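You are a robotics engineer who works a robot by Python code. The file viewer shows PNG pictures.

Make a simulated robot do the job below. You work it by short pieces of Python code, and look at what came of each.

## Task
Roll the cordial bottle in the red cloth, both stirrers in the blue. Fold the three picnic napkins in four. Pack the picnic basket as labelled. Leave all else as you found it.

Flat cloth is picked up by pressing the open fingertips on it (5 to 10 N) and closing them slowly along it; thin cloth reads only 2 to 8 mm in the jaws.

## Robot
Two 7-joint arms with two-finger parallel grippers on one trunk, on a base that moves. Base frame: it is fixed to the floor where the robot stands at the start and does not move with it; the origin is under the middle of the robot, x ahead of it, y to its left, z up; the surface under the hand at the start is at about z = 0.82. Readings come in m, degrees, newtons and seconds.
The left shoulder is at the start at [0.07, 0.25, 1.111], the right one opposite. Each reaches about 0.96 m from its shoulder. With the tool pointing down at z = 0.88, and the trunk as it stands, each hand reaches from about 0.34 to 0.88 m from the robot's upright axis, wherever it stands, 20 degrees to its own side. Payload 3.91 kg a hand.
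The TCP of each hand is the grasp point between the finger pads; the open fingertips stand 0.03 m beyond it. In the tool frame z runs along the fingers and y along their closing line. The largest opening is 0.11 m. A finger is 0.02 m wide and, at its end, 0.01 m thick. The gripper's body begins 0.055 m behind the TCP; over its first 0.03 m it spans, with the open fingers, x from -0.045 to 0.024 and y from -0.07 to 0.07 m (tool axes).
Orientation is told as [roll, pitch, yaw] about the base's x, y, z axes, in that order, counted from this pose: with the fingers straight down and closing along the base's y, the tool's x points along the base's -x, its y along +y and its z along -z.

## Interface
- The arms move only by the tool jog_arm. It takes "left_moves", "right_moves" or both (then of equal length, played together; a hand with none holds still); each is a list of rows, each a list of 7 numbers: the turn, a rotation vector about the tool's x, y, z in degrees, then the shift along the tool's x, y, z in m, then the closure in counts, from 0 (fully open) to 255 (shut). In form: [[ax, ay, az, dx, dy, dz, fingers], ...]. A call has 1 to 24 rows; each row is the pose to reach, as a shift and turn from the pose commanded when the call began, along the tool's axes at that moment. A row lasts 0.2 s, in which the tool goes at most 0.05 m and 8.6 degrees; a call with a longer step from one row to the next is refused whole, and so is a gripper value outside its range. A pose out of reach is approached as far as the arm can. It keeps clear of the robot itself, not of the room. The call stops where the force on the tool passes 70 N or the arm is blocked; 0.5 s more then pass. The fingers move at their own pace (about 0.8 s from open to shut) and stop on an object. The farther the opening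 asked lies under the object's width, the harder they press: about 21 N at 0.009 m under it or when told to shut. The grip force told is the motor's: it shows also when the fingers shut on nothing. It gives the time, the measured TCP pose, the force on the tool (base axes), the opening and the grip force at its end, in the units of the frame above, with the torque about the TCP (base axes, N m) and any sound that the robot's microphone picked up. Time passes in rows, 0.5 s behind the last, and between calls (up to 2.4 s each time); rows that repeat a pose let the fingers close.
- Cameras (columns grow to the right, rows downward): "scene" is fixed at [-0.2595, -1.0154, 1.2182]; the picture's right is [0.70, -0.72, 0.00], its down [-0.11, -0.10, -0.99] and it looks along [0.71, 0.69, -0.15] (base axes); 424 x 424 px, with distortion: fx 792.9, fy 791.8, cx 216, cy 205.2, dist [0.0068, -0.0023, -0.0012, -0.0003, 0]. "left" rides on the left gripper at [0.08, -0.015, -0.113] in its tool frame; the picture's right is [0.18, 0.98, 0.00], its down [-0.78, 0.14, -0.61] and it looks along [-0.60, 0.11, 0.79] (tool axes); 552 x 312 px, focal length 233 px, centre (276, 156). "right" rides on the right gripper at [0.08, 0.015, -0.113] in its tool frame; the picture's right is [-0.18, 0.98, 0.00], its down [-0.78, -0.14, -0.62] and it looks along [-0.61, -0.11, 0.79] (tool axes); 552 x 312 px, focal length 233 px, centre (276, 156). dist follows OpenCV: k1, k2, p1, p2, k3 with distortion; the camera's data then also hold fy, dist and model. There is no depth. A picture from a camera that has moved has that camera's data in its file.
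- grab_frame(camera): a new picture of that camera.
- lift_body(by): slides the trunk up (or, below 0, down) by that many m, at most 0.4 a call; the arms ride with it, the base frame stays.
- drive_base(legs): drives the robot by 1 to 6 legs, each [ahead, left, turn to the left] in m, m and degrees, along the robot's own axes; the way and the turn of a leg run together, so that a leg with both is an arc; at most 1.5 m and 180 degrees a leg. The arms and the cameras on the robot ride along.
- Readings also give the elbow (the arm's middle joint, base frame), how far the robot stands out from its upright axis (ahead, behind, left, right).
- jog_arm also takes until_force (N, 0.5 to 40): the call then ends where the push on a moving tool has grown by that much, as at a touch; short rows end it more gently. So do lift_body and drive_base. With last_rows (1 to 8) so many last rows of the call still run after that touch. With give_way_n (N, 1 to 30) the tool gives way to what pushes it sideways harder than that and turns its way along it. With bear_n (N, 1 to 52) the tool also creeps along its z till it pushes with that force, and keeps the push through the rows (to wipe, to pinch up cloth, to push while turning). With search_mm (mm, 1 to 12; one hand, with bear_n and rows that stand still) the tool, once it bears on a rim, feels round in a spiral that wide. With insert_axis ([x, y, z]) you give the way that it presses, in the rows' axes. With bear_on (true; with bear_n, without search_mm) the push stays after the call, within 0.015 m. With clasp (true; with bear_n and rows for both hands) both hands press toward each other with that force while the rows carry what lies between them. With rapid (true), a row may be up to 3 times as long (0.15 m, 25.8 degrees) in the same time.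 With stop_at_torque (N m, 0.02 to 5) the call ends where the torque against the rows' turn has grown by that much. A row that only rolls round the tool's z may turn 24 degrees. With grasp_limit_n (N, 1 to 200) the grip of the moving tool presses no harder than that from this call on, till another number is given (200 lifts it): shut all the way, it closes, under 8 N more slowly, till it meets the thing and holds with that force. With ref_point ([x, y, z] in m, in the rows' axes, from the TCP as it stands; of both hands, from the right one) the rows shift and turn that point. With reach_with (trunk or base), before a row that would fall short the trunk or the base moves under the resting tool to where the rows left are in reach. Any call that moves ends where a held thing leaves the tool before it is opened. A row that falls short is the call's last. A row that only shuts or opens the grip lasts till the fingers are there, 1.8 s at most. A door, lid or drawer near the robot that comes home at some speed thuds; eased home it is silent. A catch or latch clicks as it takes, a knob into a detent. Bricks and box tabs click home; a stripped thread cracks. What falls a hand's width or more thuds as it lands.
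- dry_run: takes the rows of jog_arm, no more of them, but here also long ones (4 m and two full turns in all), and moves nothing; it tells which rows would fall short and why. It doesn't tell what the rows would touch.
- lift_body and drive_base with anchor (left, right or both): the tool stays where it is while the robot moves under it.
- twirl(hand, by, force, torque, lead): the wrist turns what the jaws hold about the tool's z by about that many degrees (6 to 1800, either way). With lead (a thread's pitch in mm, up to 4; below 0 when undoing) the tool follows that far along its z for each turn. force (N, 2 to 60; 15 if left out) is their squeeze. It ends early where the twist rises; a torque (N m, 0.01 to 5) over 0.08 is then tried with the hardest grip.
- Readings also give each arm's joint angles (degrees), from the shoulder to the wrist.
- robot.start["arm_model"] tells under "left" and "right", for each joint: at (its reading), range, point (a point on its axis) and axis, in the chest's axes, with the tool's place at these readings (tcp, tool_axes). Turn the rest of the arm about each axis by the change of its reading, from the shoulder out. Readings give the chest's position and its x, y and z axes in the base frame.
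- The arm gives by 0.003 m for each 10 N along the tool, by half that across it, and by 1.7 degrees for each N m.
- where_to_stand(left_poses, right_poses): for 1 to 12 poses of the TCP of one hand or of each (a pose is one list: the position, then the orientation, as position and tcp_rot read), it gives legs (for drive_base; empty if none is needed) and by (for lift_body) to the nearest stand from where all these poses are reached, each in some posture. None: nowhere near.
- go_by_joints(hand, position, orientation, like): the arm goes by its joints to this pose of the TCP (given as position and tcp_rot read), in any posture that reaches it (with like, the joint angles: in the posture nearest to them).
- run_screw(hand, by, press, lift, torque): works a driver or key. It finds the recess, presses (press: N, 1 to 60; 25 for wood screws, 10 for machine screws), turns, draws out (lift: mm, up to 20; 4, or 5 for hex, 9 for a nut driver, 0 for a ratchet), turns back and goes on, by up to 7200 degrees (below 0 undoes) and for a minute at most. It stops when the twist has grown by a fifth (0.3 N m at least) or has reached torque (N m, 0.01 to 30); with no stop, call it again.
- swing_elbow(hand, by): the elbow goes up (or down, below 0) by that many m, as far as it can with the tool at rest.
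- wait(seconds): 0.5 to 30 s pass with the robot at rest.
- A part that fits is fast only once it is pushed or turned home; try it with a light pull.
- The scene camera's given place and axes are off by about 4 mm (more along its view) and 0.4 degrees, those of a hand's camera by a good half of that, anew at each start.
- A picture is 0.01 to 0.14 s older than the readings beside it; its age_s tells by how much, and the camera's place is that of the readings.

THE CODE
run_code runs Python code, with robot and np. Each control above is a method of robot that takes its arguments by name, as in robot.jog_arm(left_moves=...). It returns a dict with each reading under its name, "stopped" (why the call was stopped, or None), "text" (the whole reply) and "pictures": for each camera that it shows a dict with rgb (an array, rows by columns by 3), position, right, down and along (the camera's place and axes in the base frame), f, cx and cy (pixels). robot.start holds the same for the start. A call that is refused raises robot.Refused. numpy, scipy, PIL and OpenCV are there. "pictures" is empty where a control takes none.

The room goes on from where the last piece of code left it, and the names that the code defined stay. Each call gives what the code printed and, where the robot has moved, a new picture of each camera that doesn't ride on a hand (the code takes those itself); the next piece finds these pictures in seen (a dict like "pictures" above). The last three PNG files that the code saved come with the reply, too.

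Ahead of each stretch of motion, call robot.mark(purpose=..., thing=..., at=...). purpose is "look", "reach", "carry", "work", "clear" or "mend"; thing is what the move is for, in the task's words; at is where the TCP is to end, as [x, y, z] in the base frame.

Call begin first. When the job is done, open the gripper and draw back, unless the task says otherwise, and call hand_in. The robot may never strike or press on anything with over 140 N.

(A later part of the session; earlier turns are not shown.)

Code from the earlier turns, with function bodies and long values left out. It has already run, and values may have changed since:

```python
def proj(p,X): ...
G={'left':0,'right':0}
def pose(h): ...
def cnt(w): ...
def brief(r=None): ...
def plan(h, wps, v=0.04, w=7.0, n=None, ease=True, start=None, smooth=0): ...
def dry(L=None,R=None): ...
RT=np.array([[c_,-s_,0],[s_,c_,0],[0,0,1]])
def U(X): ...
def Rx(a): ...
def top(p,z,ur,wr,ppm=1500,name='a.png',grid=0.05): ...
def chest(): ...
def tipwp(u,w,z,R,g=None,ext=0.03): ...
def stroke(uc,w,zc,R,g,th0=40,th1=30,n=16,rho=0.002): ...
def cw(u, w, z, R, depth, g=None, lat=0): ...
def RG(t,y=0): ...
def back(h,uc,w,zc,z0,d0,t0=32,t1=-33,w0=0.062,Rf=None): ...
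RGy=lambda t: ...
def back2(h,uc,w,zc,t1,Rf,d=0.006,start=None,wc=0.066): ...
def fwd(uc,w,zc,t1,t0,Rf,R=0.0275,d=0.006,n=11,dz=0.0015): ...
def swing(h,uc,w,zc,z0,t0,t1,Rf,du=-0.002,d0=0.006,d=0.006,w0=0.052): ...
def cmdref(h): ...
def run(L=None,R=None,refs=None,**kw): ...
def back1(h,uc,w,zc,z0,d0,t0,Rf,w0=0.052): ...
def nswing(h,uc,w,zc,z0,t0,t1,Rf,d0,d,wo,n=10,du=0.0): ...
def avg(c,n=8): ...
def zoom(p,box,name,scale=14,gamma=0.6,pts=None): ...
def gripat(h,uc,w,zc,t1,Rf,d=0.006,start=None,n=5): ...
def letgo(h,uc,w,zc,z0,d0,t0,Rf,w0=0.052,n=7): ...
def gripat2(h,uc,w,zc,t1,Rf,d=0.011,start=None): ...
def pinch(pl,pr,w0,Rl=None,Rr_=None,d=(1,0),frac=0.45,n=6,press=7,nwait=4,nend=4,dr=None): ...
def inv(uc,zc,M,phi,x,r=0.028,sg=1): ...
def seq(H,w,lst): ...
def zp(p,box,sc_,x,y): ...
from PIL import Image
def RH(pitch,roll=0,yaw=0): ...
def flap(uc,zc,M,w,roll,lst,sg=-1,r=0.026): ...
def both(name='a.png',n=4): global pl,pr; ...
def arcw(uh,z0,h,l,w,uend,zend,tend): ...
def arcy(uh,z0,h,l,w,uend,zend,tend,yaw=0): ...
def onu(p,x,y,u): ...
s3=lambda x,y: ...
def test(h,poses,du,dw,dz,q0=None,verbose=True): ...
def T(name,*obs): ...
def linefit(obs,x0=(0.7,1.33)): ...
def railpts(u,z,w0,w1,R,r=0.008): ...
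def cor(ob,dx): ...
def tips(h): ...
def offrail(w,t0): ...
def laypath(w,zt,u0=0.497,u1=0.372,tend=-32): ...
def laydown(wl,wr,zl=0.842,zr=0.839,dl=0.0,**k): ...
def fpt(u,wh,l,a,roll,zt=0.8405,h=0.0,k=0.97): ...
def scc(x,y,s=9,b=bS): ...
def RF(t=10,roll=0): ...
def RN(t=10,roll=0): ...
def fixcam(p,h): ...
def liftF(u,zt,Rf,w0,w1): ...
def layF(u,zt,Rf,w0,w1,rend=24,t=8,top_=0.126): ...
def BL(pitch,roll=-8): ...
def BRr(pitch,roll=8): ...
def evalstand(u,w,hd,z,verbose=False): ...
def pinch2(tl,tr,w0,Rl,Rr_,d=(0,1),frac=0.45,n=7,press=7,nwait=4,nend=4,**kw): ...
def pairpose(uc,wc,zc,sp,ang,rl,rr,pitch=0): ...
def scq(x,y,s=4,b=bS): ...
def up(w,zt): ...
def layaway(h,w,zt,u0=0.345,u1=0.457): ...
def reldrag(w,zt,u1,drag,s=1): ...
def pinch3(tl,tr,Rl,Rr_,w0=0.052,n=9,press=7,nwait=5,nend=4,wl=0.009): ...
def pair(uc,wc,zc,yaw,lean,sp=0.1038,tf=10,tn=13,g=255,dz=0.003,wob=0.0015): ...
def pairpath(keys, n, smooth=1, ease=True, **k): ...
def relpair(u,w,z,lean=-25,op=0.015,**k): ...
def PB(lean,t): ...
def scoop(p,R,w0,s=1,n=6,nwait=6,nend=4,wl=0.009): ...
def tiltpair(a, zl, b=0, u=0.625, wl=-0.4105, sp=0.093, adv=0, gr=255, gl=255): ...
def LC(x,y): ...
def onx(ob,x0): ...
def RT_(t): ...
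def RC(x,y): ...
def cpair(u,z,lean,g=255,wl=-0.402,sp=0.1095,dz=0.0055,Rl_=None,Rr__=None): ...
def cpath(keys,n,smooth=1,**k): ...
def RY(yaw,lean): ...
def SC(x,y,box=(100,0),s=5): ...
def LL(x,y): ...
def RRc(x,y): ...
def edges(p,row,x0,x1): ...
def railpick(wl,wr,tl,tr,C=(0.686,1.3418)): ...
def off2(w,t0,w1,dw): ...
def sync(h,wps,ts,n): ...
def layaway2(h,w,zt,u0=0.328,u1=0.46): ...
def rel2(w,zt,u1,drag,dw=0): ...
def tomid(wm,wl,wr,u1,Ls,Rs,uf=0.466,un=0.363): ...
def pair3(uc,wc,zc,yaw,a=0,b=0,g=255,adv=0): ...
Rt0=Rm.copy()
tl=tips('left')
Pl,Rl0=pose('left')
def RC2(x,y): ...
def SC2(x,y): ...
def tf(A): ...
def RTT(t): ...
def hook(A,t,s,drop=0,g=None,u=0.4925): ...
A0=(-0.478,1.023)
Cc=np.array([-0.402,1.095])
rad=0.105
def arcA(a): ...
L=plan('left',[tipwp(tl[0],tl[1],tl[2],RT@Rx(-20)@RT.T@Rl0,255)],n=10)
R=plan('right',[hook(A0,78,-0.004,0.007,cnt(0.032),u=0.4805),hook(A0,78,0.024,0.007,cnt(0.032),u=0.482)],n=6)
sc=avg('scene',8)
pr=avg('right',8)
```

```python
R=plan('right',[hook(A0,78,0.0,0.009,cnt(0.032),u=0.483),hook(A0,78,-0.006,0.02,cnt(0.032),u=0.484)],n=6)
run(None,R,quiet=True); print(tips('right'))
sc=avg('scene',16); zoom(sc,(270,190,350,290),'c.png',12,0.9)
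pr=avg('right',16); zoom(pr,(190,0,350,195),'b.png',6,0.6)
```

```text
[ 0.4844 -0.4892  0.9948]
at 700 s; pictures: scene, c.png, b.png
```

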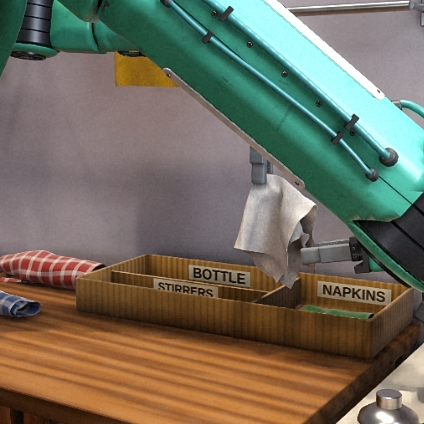

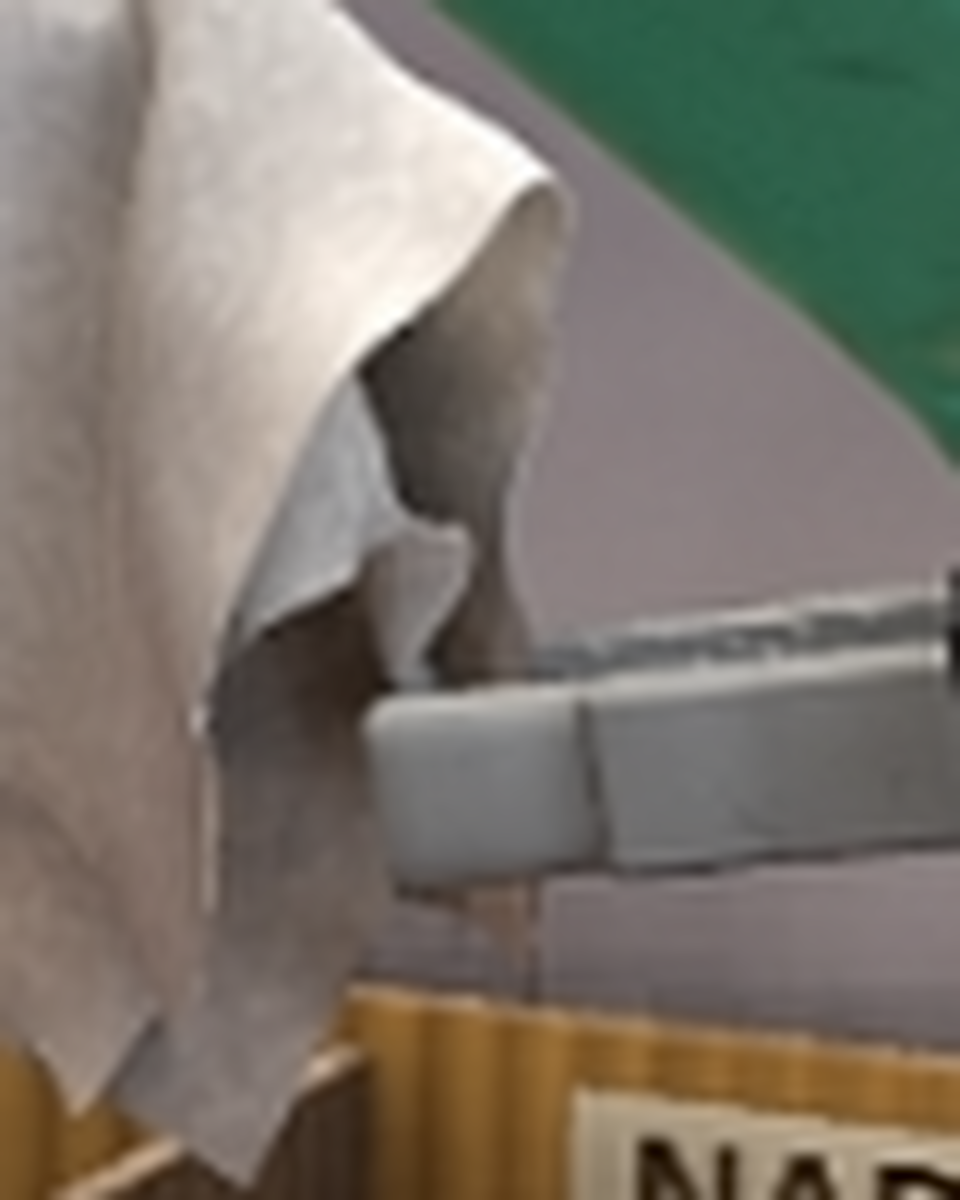

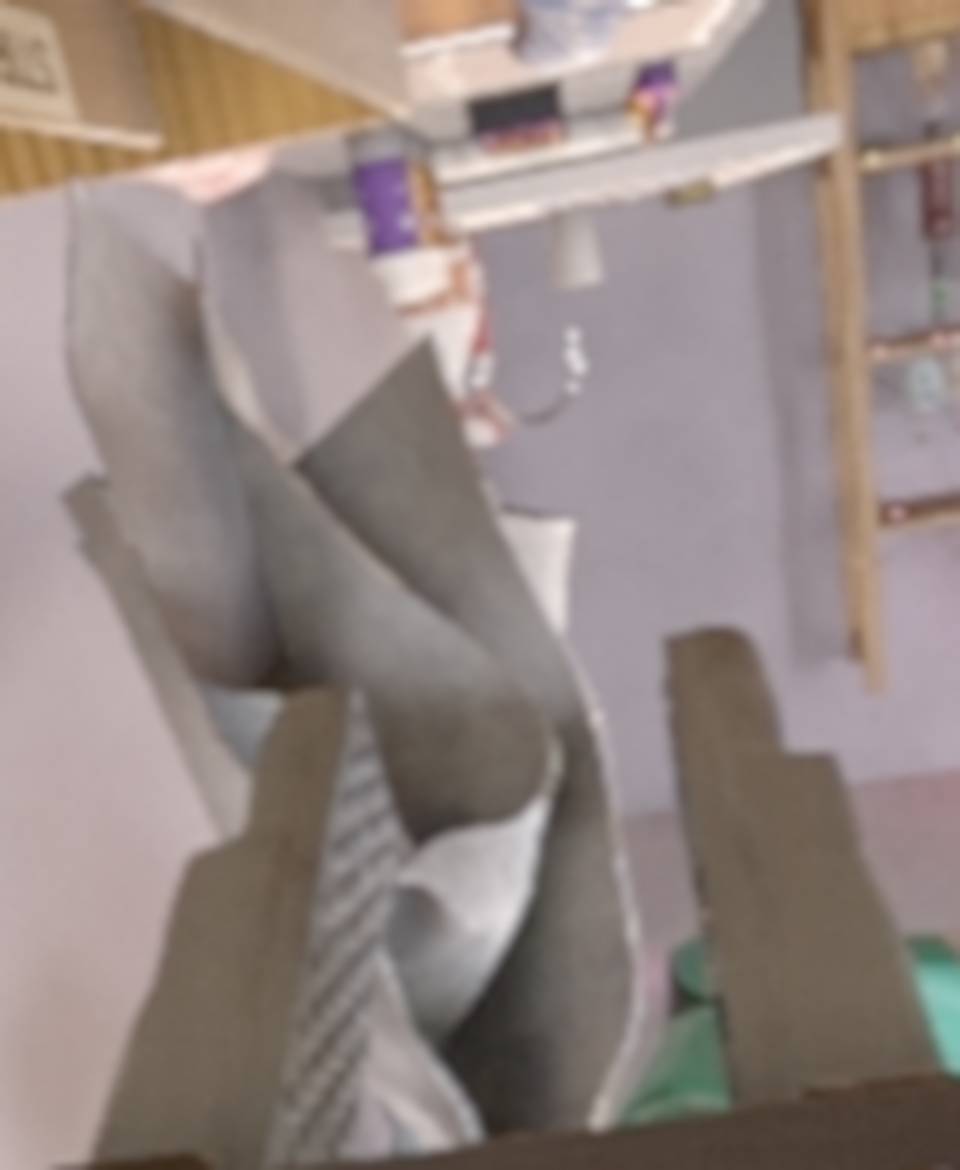

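```python
qr2=fixcam(pr,'right'); P,Rm=pose('right'); tip=P+0.03*Rm[:,2]
def RC2(x,y): return zp(qr2,(190,0),6,x,y)
off=(np.array([380,798])-np.mean([(proj(sc,tip+x*Rm[:,0]+0.025*Rm[:,1])+0.5-np.array([270,190]))*12 for x in(-0.01,0.01)],0))/12; print(off)
for nm,a,b in[('apex',(385,545),(408,872)),('mid',(320,600),(490,825)),('near shoulder',(240,650),(548,785)),('inner near lower',(215,730),(520,690)),('far curl',(385,690),(285,690)),('outer near edge',(205,720),(597,715)),('outer near edge2',(340,385),(638,950)),('outer near corner',(205,905),(428,340)),('inner far corner',(245,1188),(78,183)),('inner near corner',(78,1112),(205,200))]:
    print(tf(T(nm,SC2(*a),RC2(*b))))
pl=avg('left',8); zoom(pl,(190,20,360,205),'a.png',6,0.8)
```

```text
[3.1252 1.2294]
apex [ 0.5052 -0.4685  1.0153] [0.0018 0.0018]
[-0.0242 -0.0208  0.0161]
mid [ 0.493  -0.4663  1.0109] [0.002 0.002]
[-0.0204 -0.0086  0.0192]
near shoulder [ 0.4842 -0.461   1.0071] [0.0031 0.0031]
[-0.0178  0.0003  0.025 ]
inner near lower [ 0.4867 -0.456   0.9957] [0.0019 0.0019]
[-0.0077 -0.0021  0.0323]
far curl [ 0.5193 -0.4605  0.9923] [0.0012 0.0012]
[-0.0034 -0.0347  0.0287]
outer near edge [ 0.4764 -0.46    0.9994] [0.0022 0.0022]
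[-0.0105  0.0081  0.0276]
outer near edge2 [ 0.4772 -0.4731  1.0346] [0.003 0.003]
[-0.0423  0.0071  0.0075]
outer near corner [ 0.4947 -0.4482  0.9611] [0.0097 0.0097]
[ 0.0246 -0.01    0.0471]
inner far corner [ 0.5359 -0.4355  0.9257] [0.0004 0.0004]
[ 0.0567 -0.051   0.067 ]
inner near corner [ 0.5245 -0.4181  0.9323] [0.0034 0.0034]
[ 0.0466 -0.0395  0.0827]
at 700 s; pictures: a.png
```

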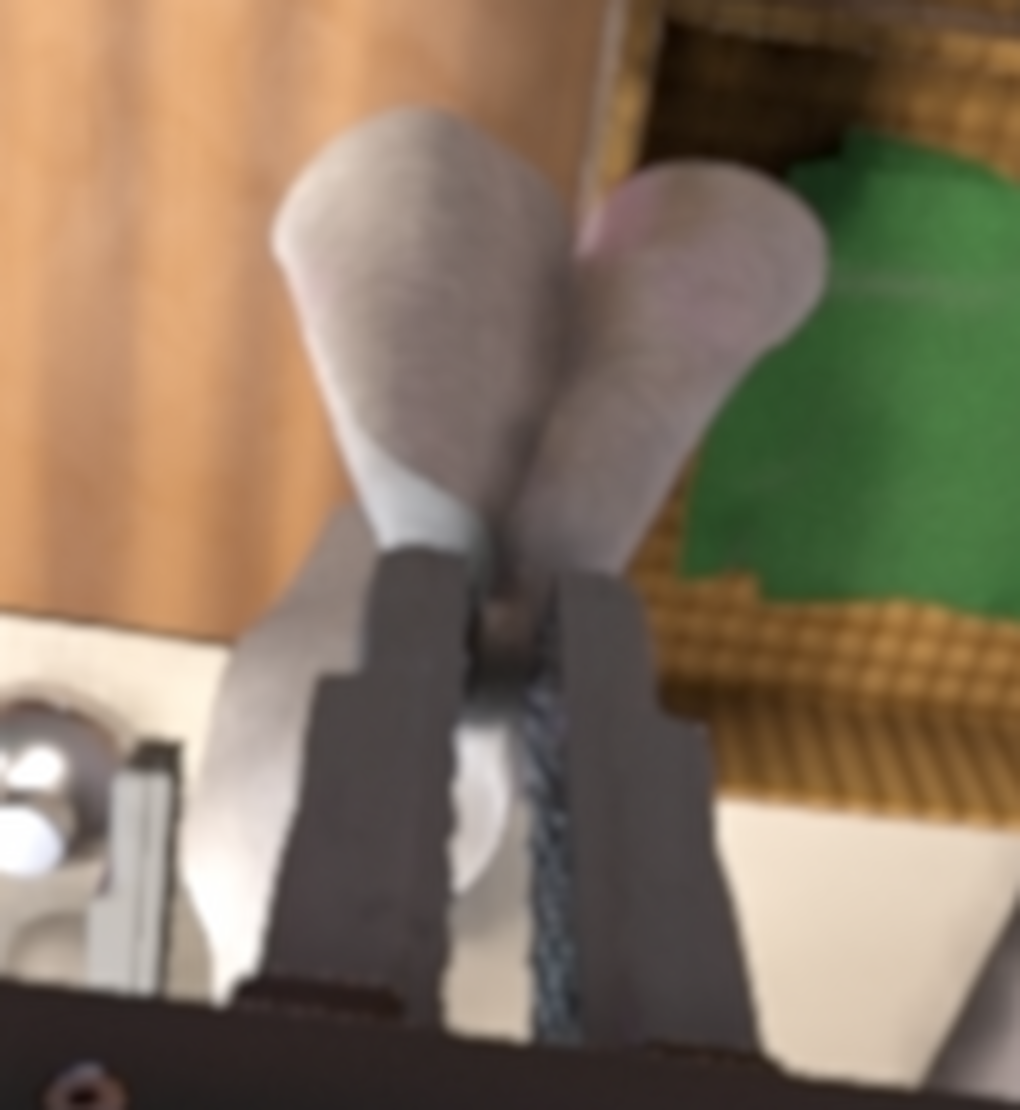

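```python
R=plan('right',[(P+Rm@np.array(v),Rm,cnt(0.036)) for v in[(0,0.005,0.018),(-0.001,0.003,0.036),(-0.011,-0.001,0.042)]],n=7)
run(None,R,quiet=True); print(tips('right'))
sc=avg('scene',8); zoom(sc,(230,170,350,300),'c.png',8,0.9)
pr=avg('right',8); zoom(pr,(190,0,350,195),'b.png',6,0.6)
```

```text
[ 0.485  -0.4457  0.997 ]
at 702 s; pictures: scene, c.png, b.png
```

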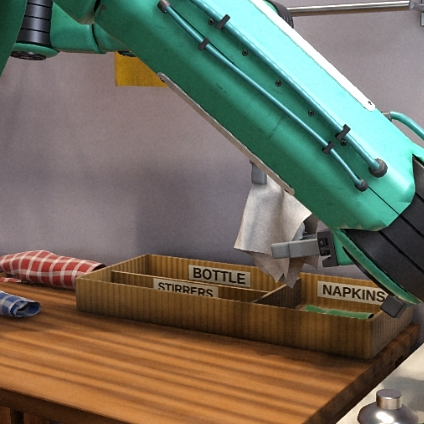

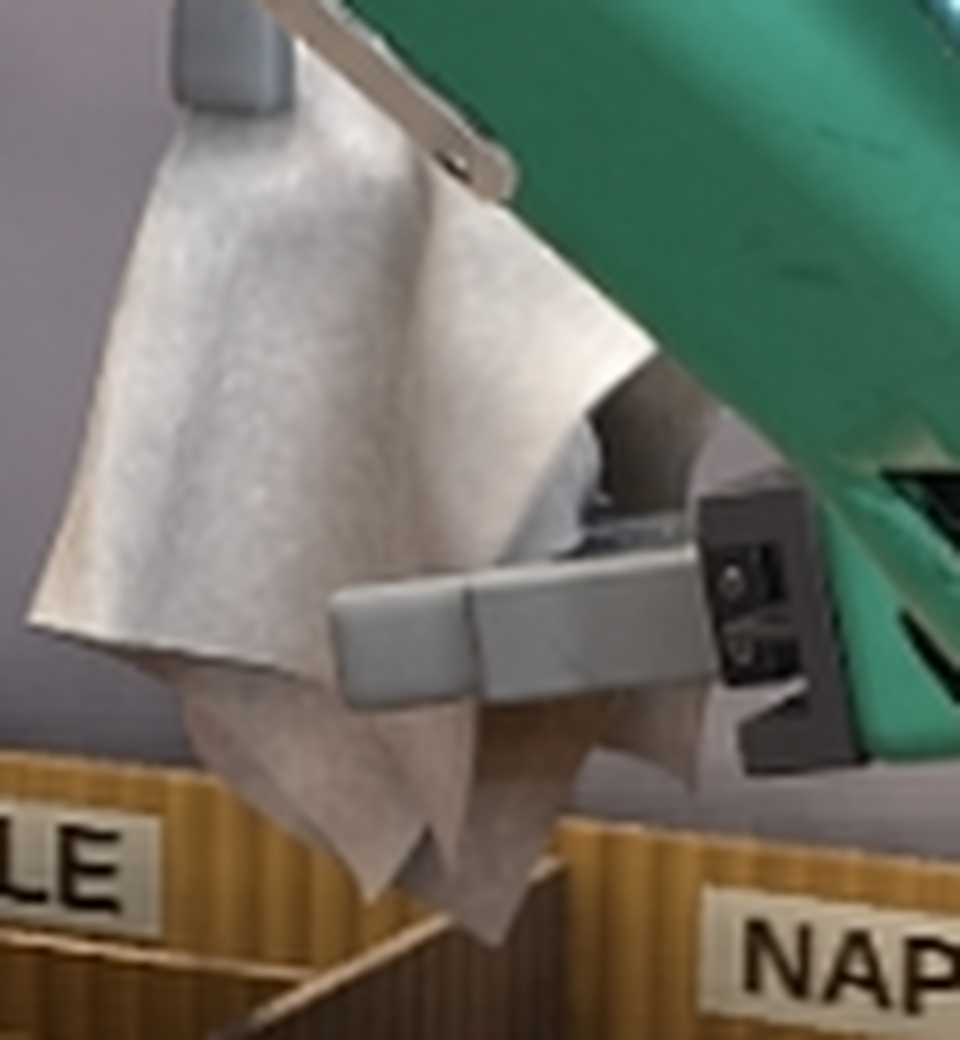

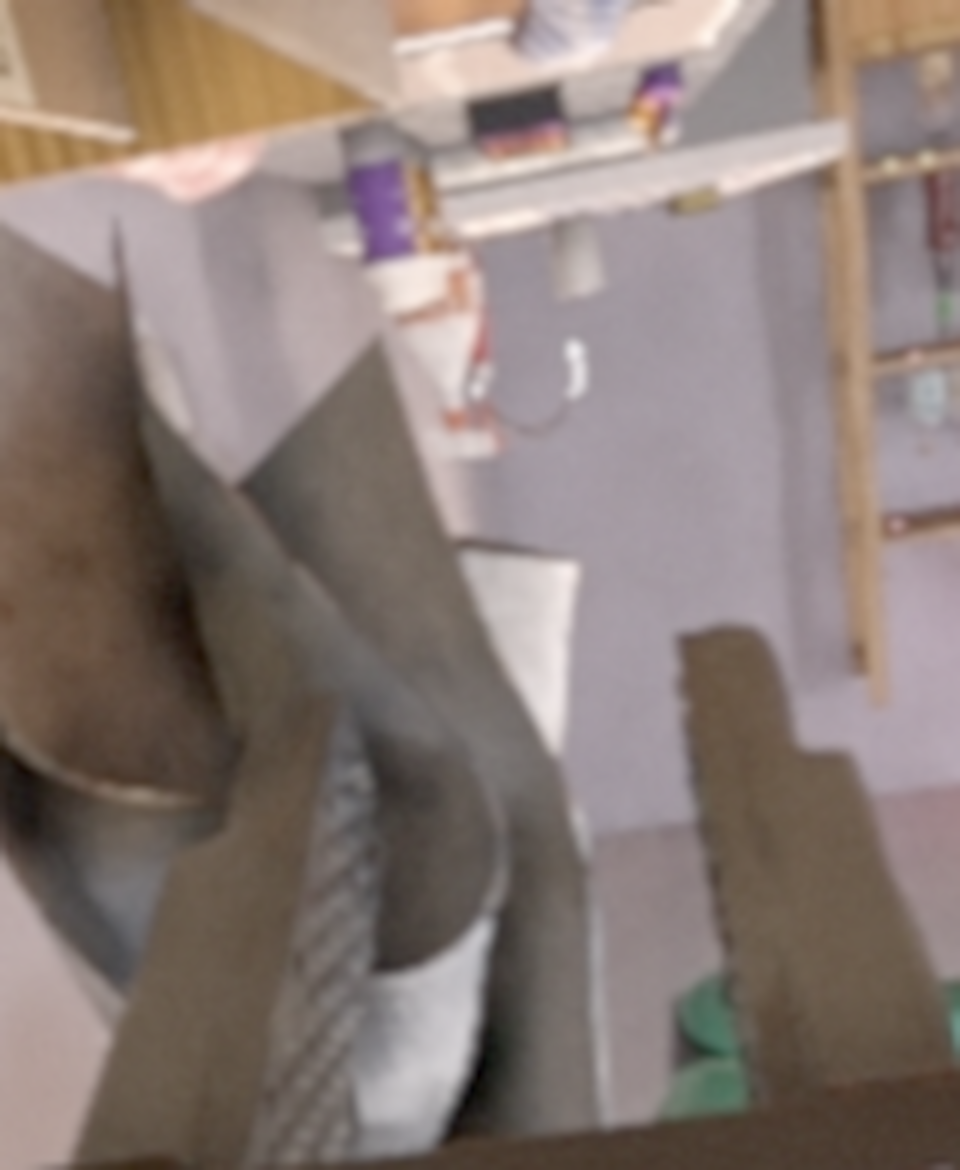

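```python
import inspect
brief()
both('a.png')
ps=avg('scene',4)
Image.fromarray(ps['rgb'].astype(np.uint8)).resize((1060,1060),Image.LANCZOS).save('b.png')
print(tl, RT.T@Rl0, RT.T@Rt0)
for h in('left','right'): print(h,U(tips(h)) if callable(tips) else None)
```

```text
t 701.2 stopped: None
  left [0.5954, -0.2751, 1.1187] [0.1, -0.2, -77.3] F [0.2, 0.0, 0.2] T [0.02, 0.01, 0.01] open 0.0086 ff 19.9 j [81.0, 5.9, -88.3, 77.1, -99.2, 88.4, 169.8] elb [0.427, 0.06, 1.3231]
  right [0.5774, -0.3568, 1.0034] [-2.2, -77.7, 104.6] F [1.1, -0.3, -0.1] T [0.09, 0.04, 0.12] open 0.0356 ff 0.1 j [34.2, 35.6, -46.5, 73.6, 128.2, -72.9, -96.3] elb [0.2849, -0.6949, 1.1169]
[ 0.5213 -0.3997  1.089 ] [[-0.0034  1.      0.0027]
 [ 0.9711  0.0027  0.2385]
 [ 0.2385  0.0034 -0.9711]] [[ 0.0036 -1.     -0.0004]
 [-0.6794 -0.0027  0.7337]
 [-0.7337 -0.0024 -0.6794]]
left [ 0.4199 -0.504   1.0887]
right [ 0.3752 -0.5414  0.997 ]
at 702 s; pictures: a.png, b.png
```

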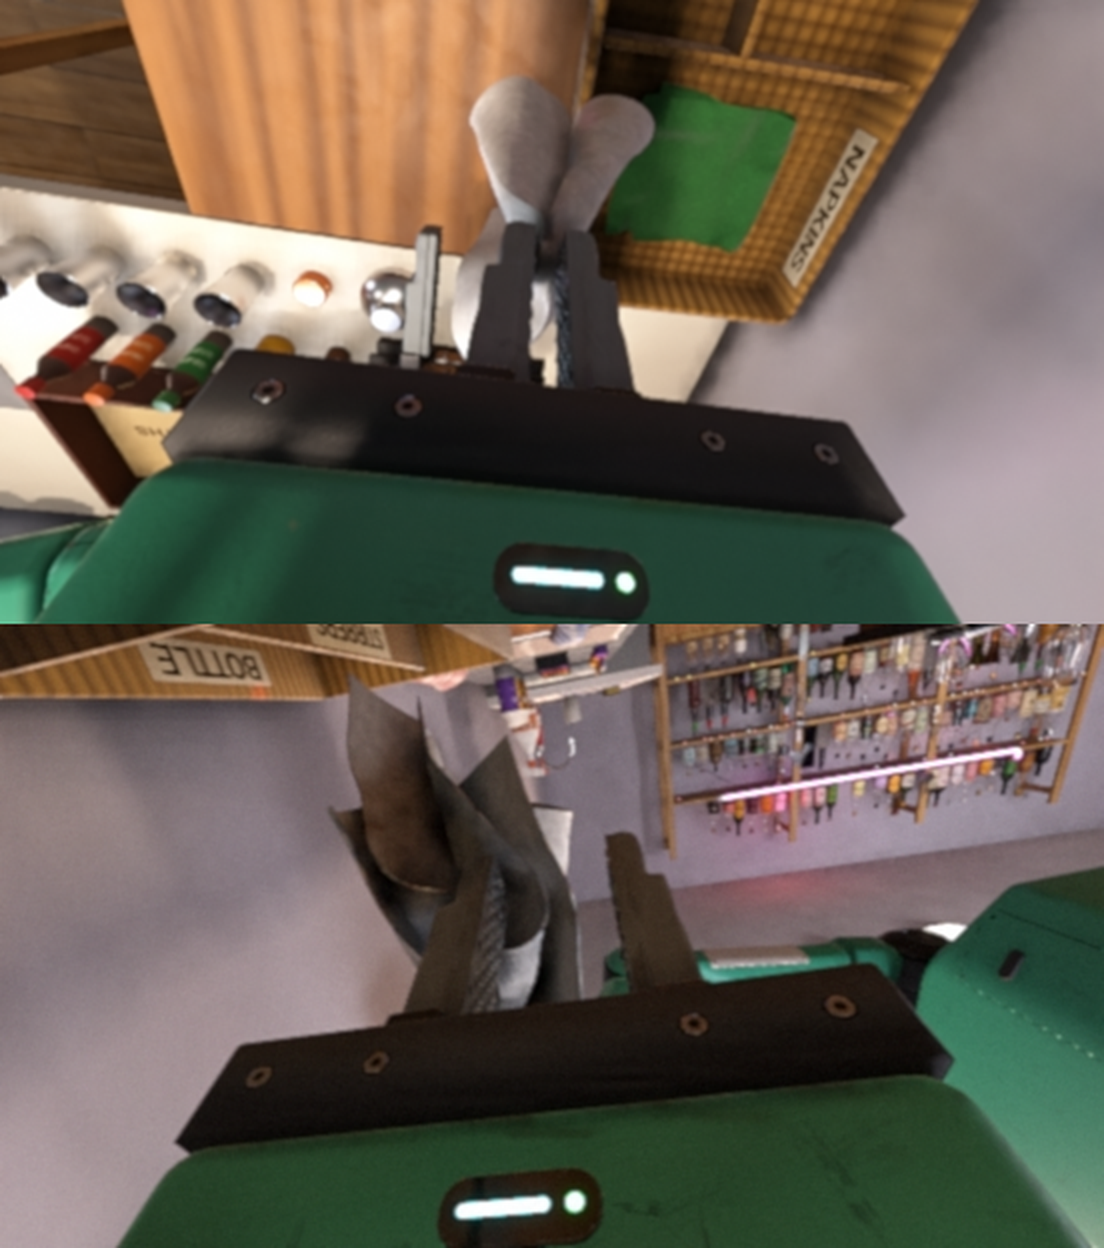

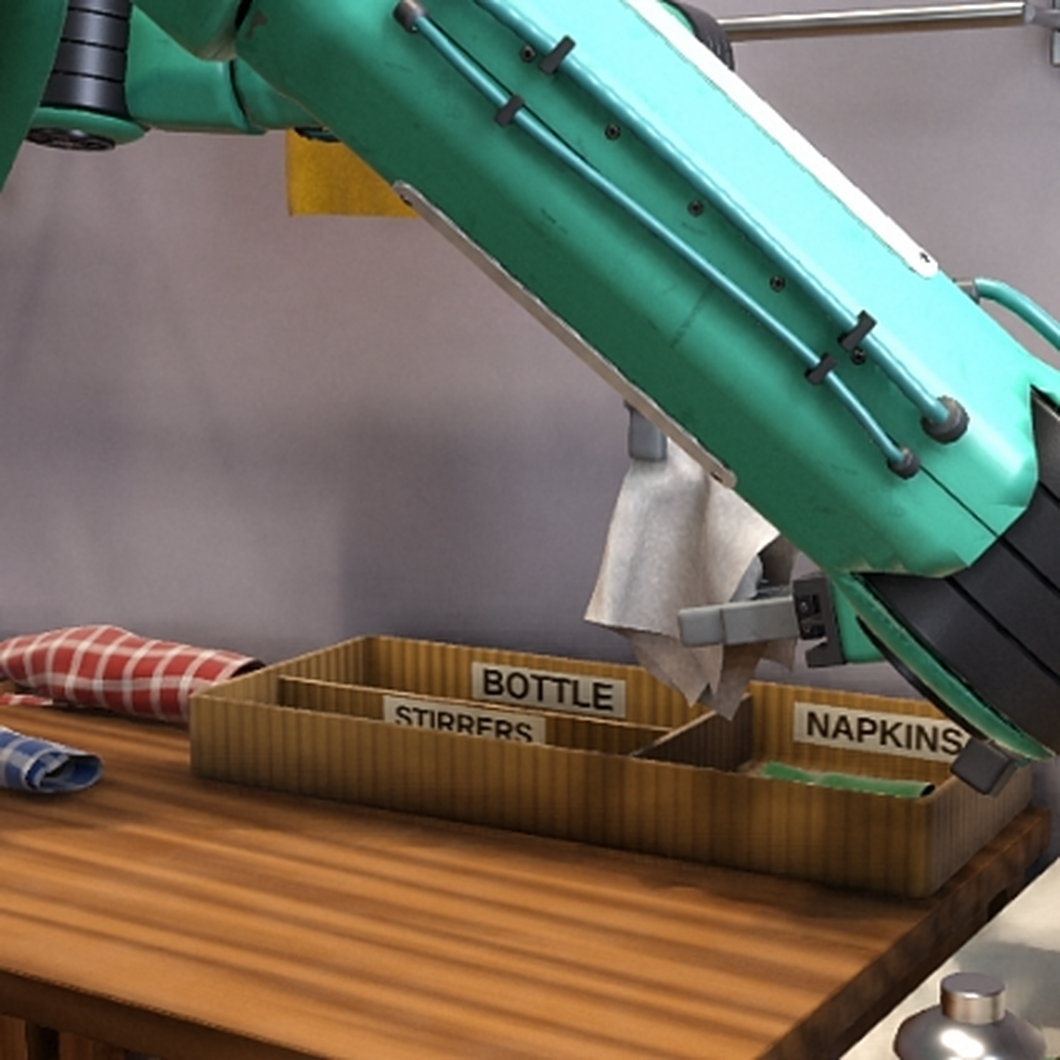

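```python
print(tips('left'),tips('right'),Cc,rad,G)
zoom(pr,(150,15,360,200),'a.png',scale=6,gamma=0.55)
zoom(ps,(225,150,345,300),'b.png',scale=8,gamma=0.9)
zoom(pl,(190,25,340,190),'c.png',scale=6,gamma=0.9)
```

```text
[ 0.5204 -0.3994  1.0887] [ 0.485  -0.4457  0.997 ] [-0.402  1.095] 0.105 {'left': 255.0, 'right': 171.54545454545453}
at 702 s; pictures: a.png, b.png, c.png
```

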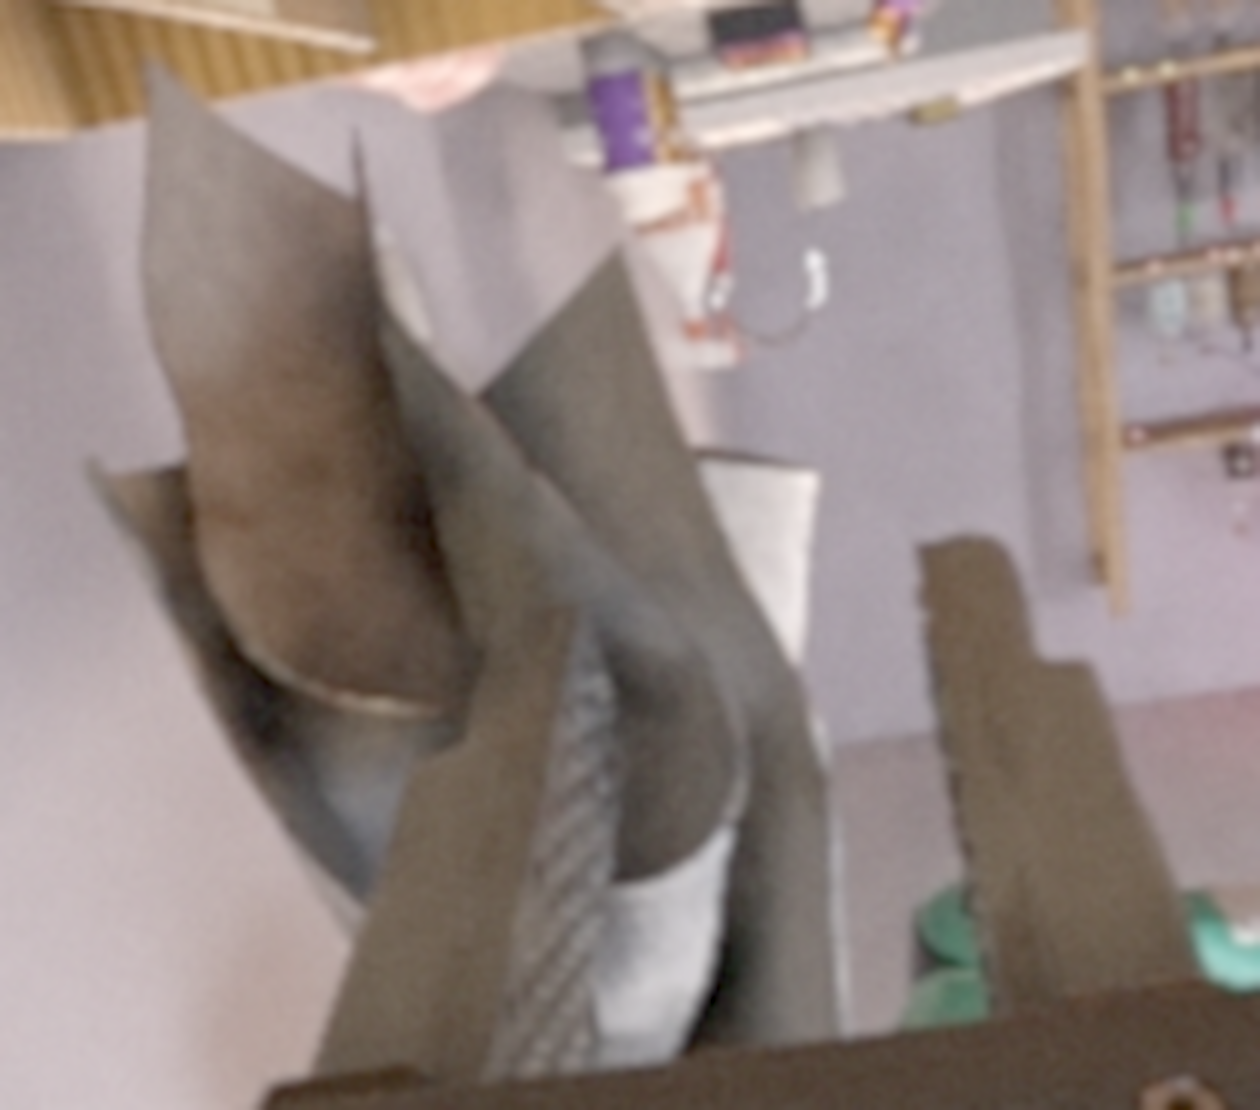

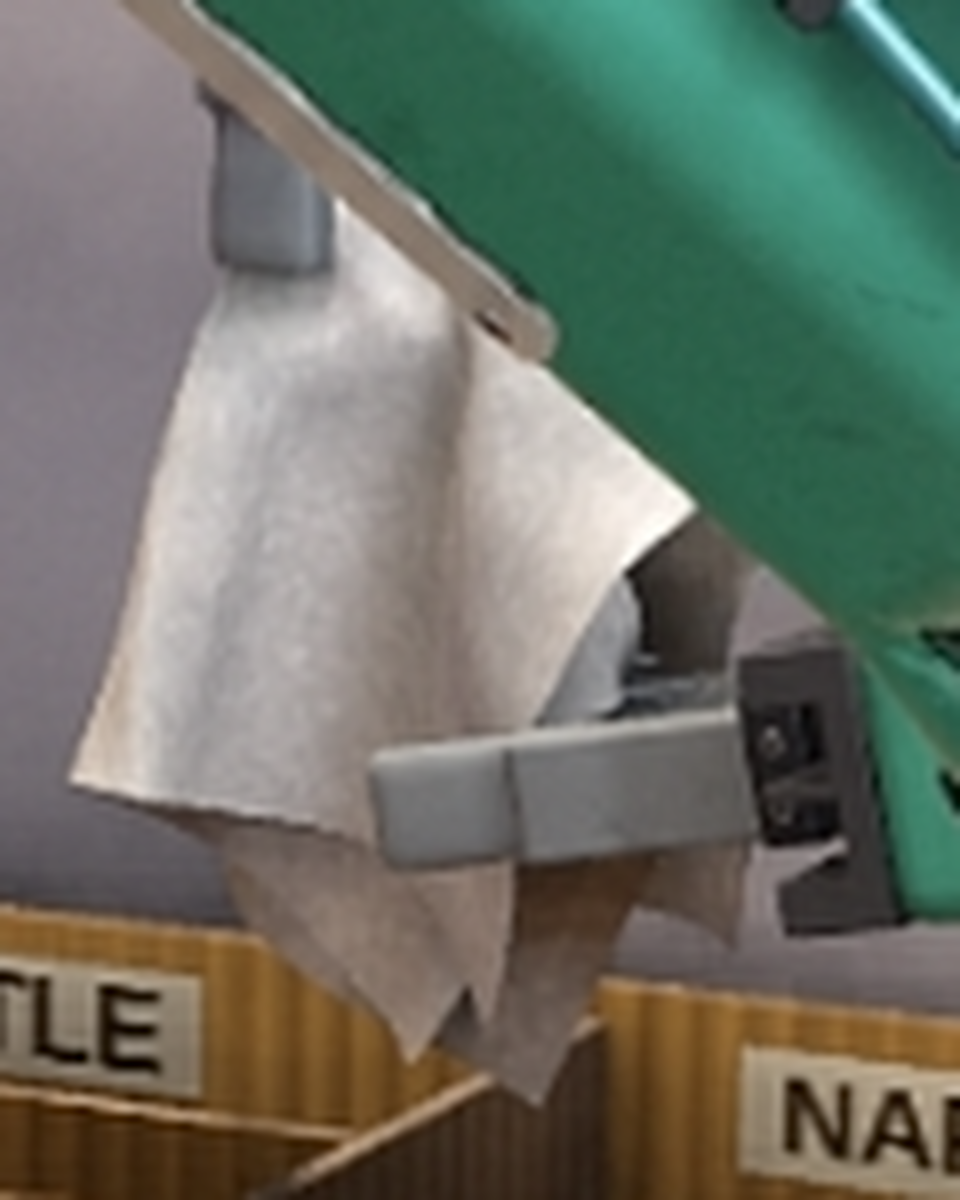

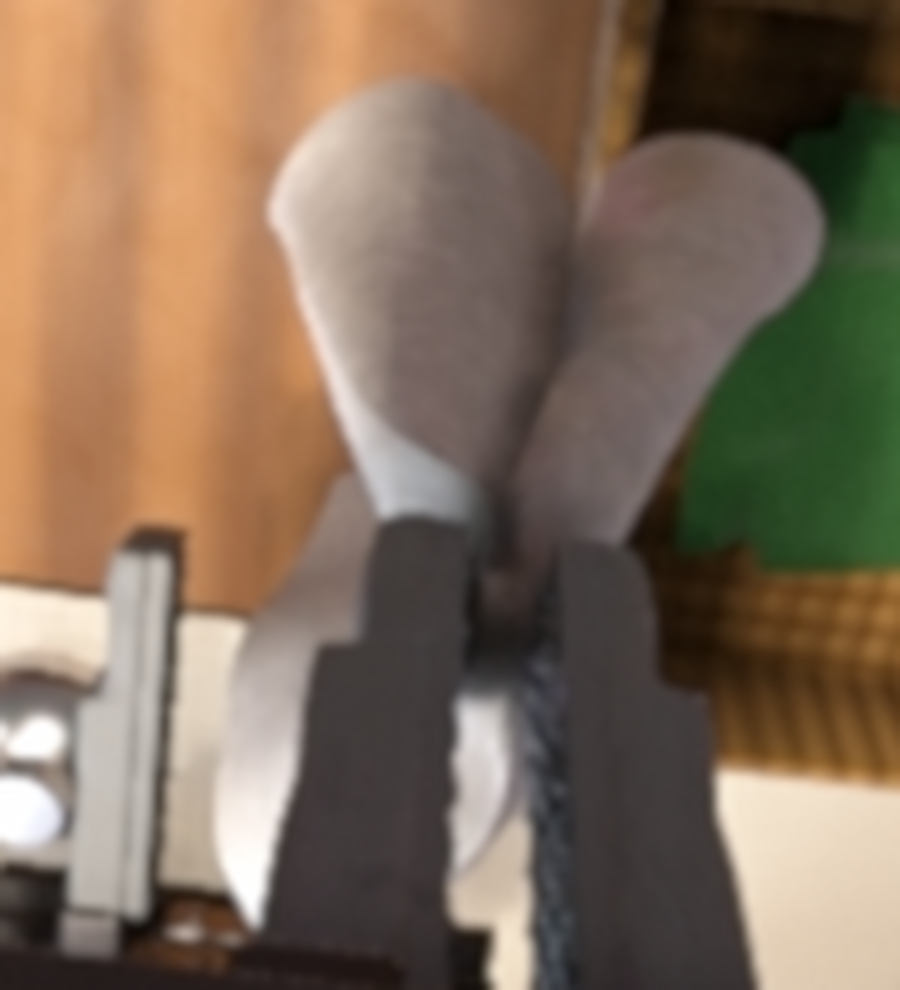

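```python
keys=[(50,78,0.026,0.003,0.485),(40,77,0.029,0.0,0.488),(28,73,0.029,0,0.493),(16,66,0.028,0,0.497),(6,58,0.027,0,0.499)]
g=G['right']
wps=[hook(arcA(a),t,s,d,g,u) for a,t,s,d,u in keys[1:]]
Rr=plan('right',wps,n=14,smooth=1)
RL=lambda a: RT@Rx(a)@RT.T@Rl0
Ll=plan('left',[tipwp(*tl,RL(-20),255)],n=14)
for q in Rr[::3]+[Rr[-1]]: print(U(q[0]+0.03*q[1][:,2]))
dry(Ll,Rr)
```

```text
[ 0.4861 -0.4496  1.0023]
[ 0.4917 -0.4663  1.0236]
[ 0.4955 -0.477   1.0389]
[ 0.4977 -0.4838  1.0508]
[ 0.4988 -0.4881  1.0598]
[ 0.499  -0.4887  1.0613]
every row is in reach
at 702 s; pictures: scene
```

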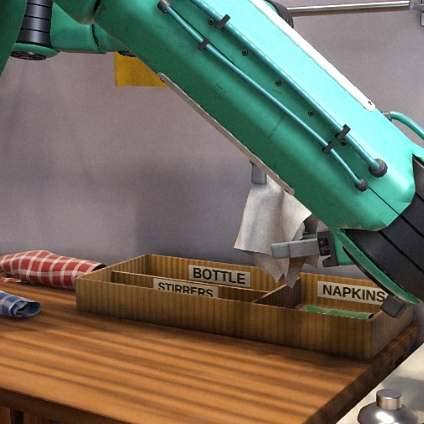

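```python
robot.mark(purpose='mend',thing='white napkin: lift the slipped inner layer back into the fold',at=list(map(float,Rr[-1][0])))
r=run(Ll,Rr)
both('a.png'); ps=avg('scene',4)
zoom(pr,(130,15,380,200),'b.png',scale=5,gamma=0.55)
zoom(ps,(225,130,345,300),'c.png',scale=7,gamma=0.9)
```

```text
t 704.9 stopped: None
  left [0.5964, -0.2729, 1.1187] [0.1, -5.7, -77.2] F [-0.4, 0.0, 0.4] T [0.02, -0.07, 0.01] open 0.0086 ff 20.0 j [79.6, 8.8, -86.5, 80.1, -99.7, 84.3, 169.7] elb [0.4231, 0.0801, 1.3141]
  right [0.6003, -0.3931, 1.0765] [-0.4, -58.4, 103.2] F [0.7, 0.0, -0.2] T [0.07, 0.07, 0.07] open 0.0356 ff 0.1 j [46.1, 44.1, -52.0, 83.8, 116.3, -72.8, -78.8] elb [0.3121, -0.739, 1.186]
at 705 s; pictures: scene, a.png, b.png, c.png
```

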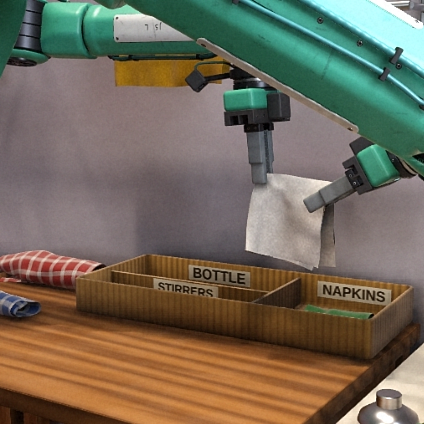

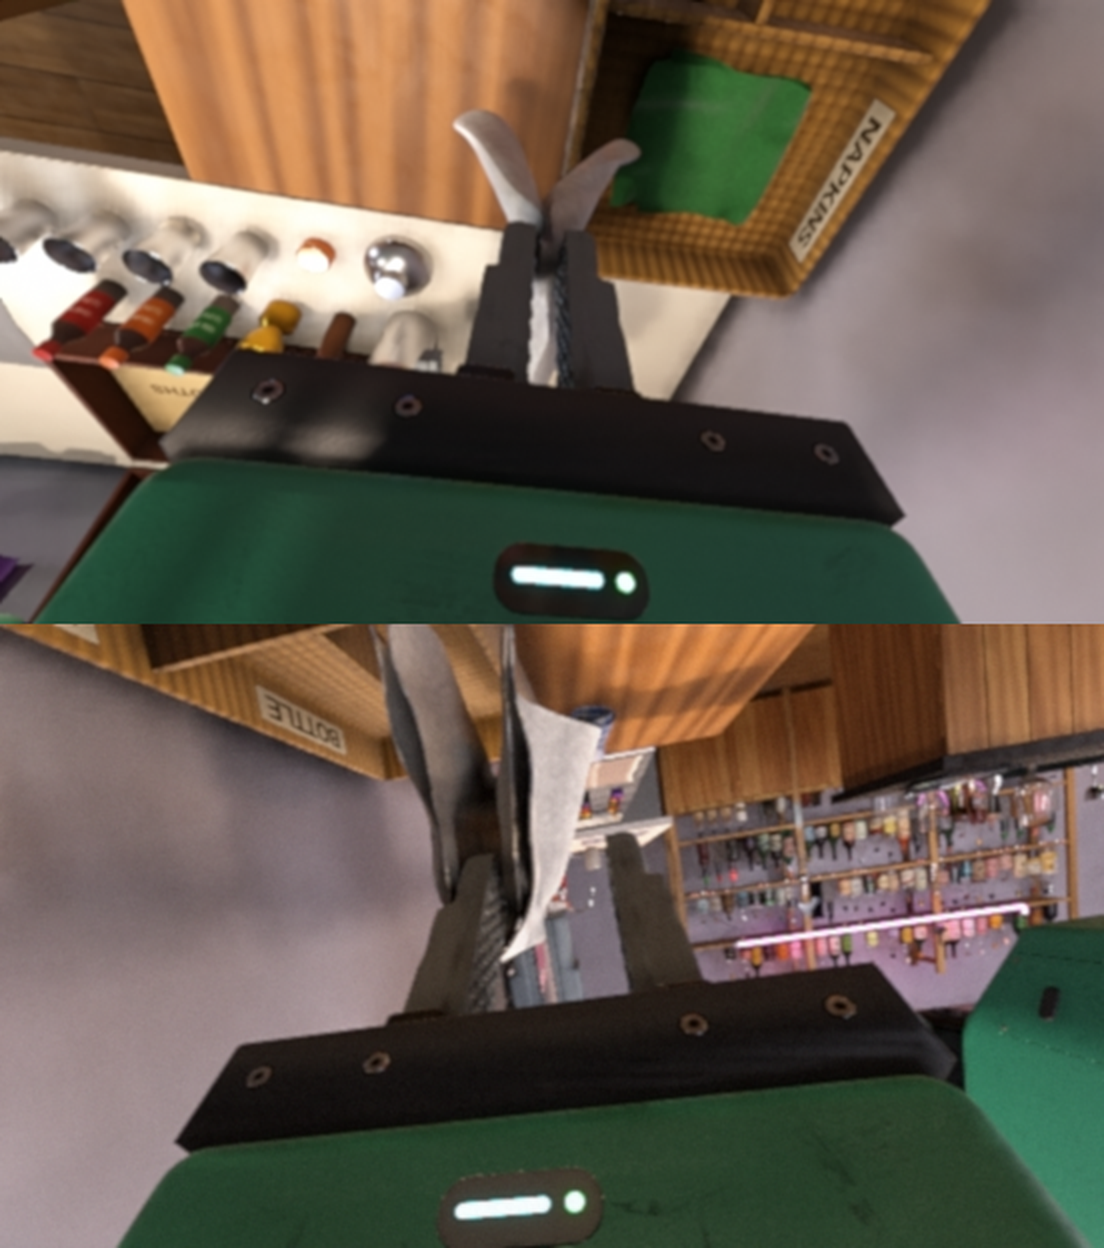

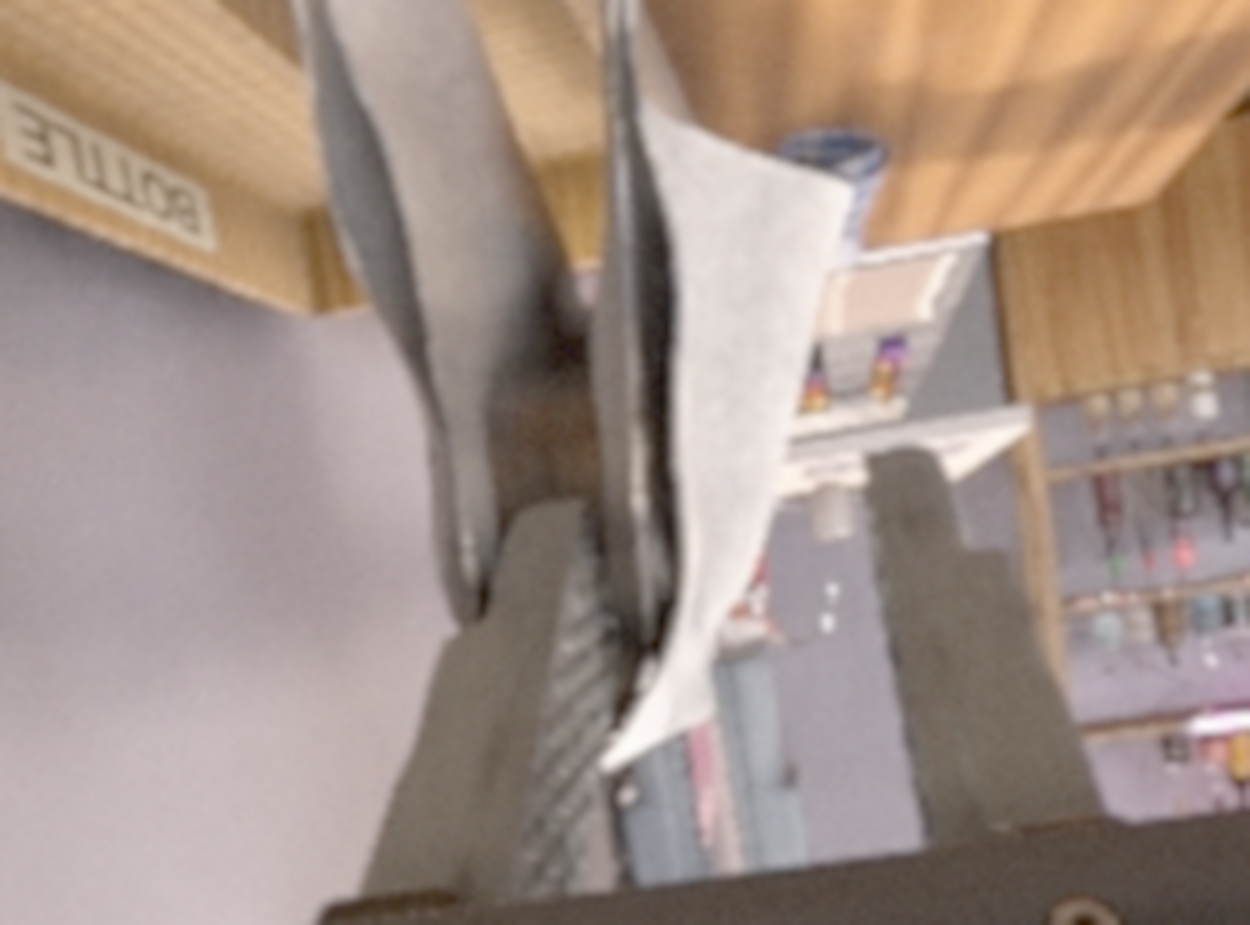

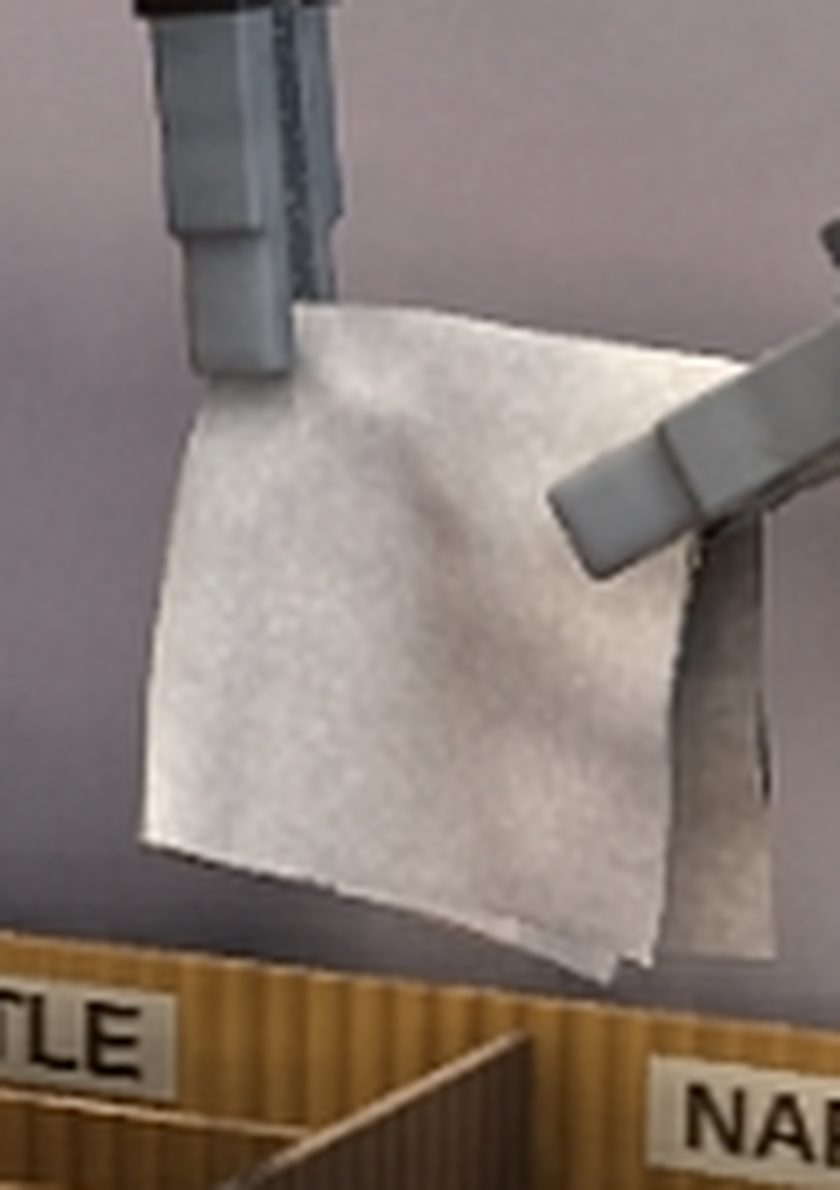

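```python
top(fixcam(pl,'left'),0.84,(0.3,0.8),(-0.85,-0.33),1600,'a.png')
# corners in scene
for name,(x,y) in dict(nearF1=(225+145/7,130+842/7),nearOuter=(225+650/7,130+966/7),nearInner=(225+612/7,130+983/7),farInner=(225+774/7,130+958/7),ridgeL=(225+297/7,130+304/7),ridgeR=(225+750/7,130+368/7)).items():
    print(name,[onu(ps,x-2.5-.5,y-2-.5,u_).round(4) for u_ in((0.49,0.51) if 'near' in name else (0.52,0.545))])
print(tips('left'),tips('right'))
```

```text
nearF1 [array([ 0.49  , -0.3875,  0.9878]), array([ 0.51  , -0.3762,  0.983 ])]
nearOuter [array([ 0.49  , -0.4999,  0.9754]), array([ 0.51  , -0.491 ,  0.9704])]
nearInner [array([ 0.49  , -0.492 ,  0.9711]), array([ 0.51  , -0.4828,  0.966 ])]
farInner [array([ 0.52  , -0.513 ,  0.9727]), array([ 0.545 , -0.5025,  0.9665])]
ridgeL [array([ 0.52  , -0.4054,  1.0964]), array([ 0.545 , -0.3922,  1.0933])]
ridgeR [array([ 0.52  , -0.5052,  1.0895]), array([ 0.545 , -0.4945,  1.0862])]
[ 0.5219 -0.4003  1.0888] [ 0.4992 -0.4899  1.0608]
at 705 s; pictures: a.png
```

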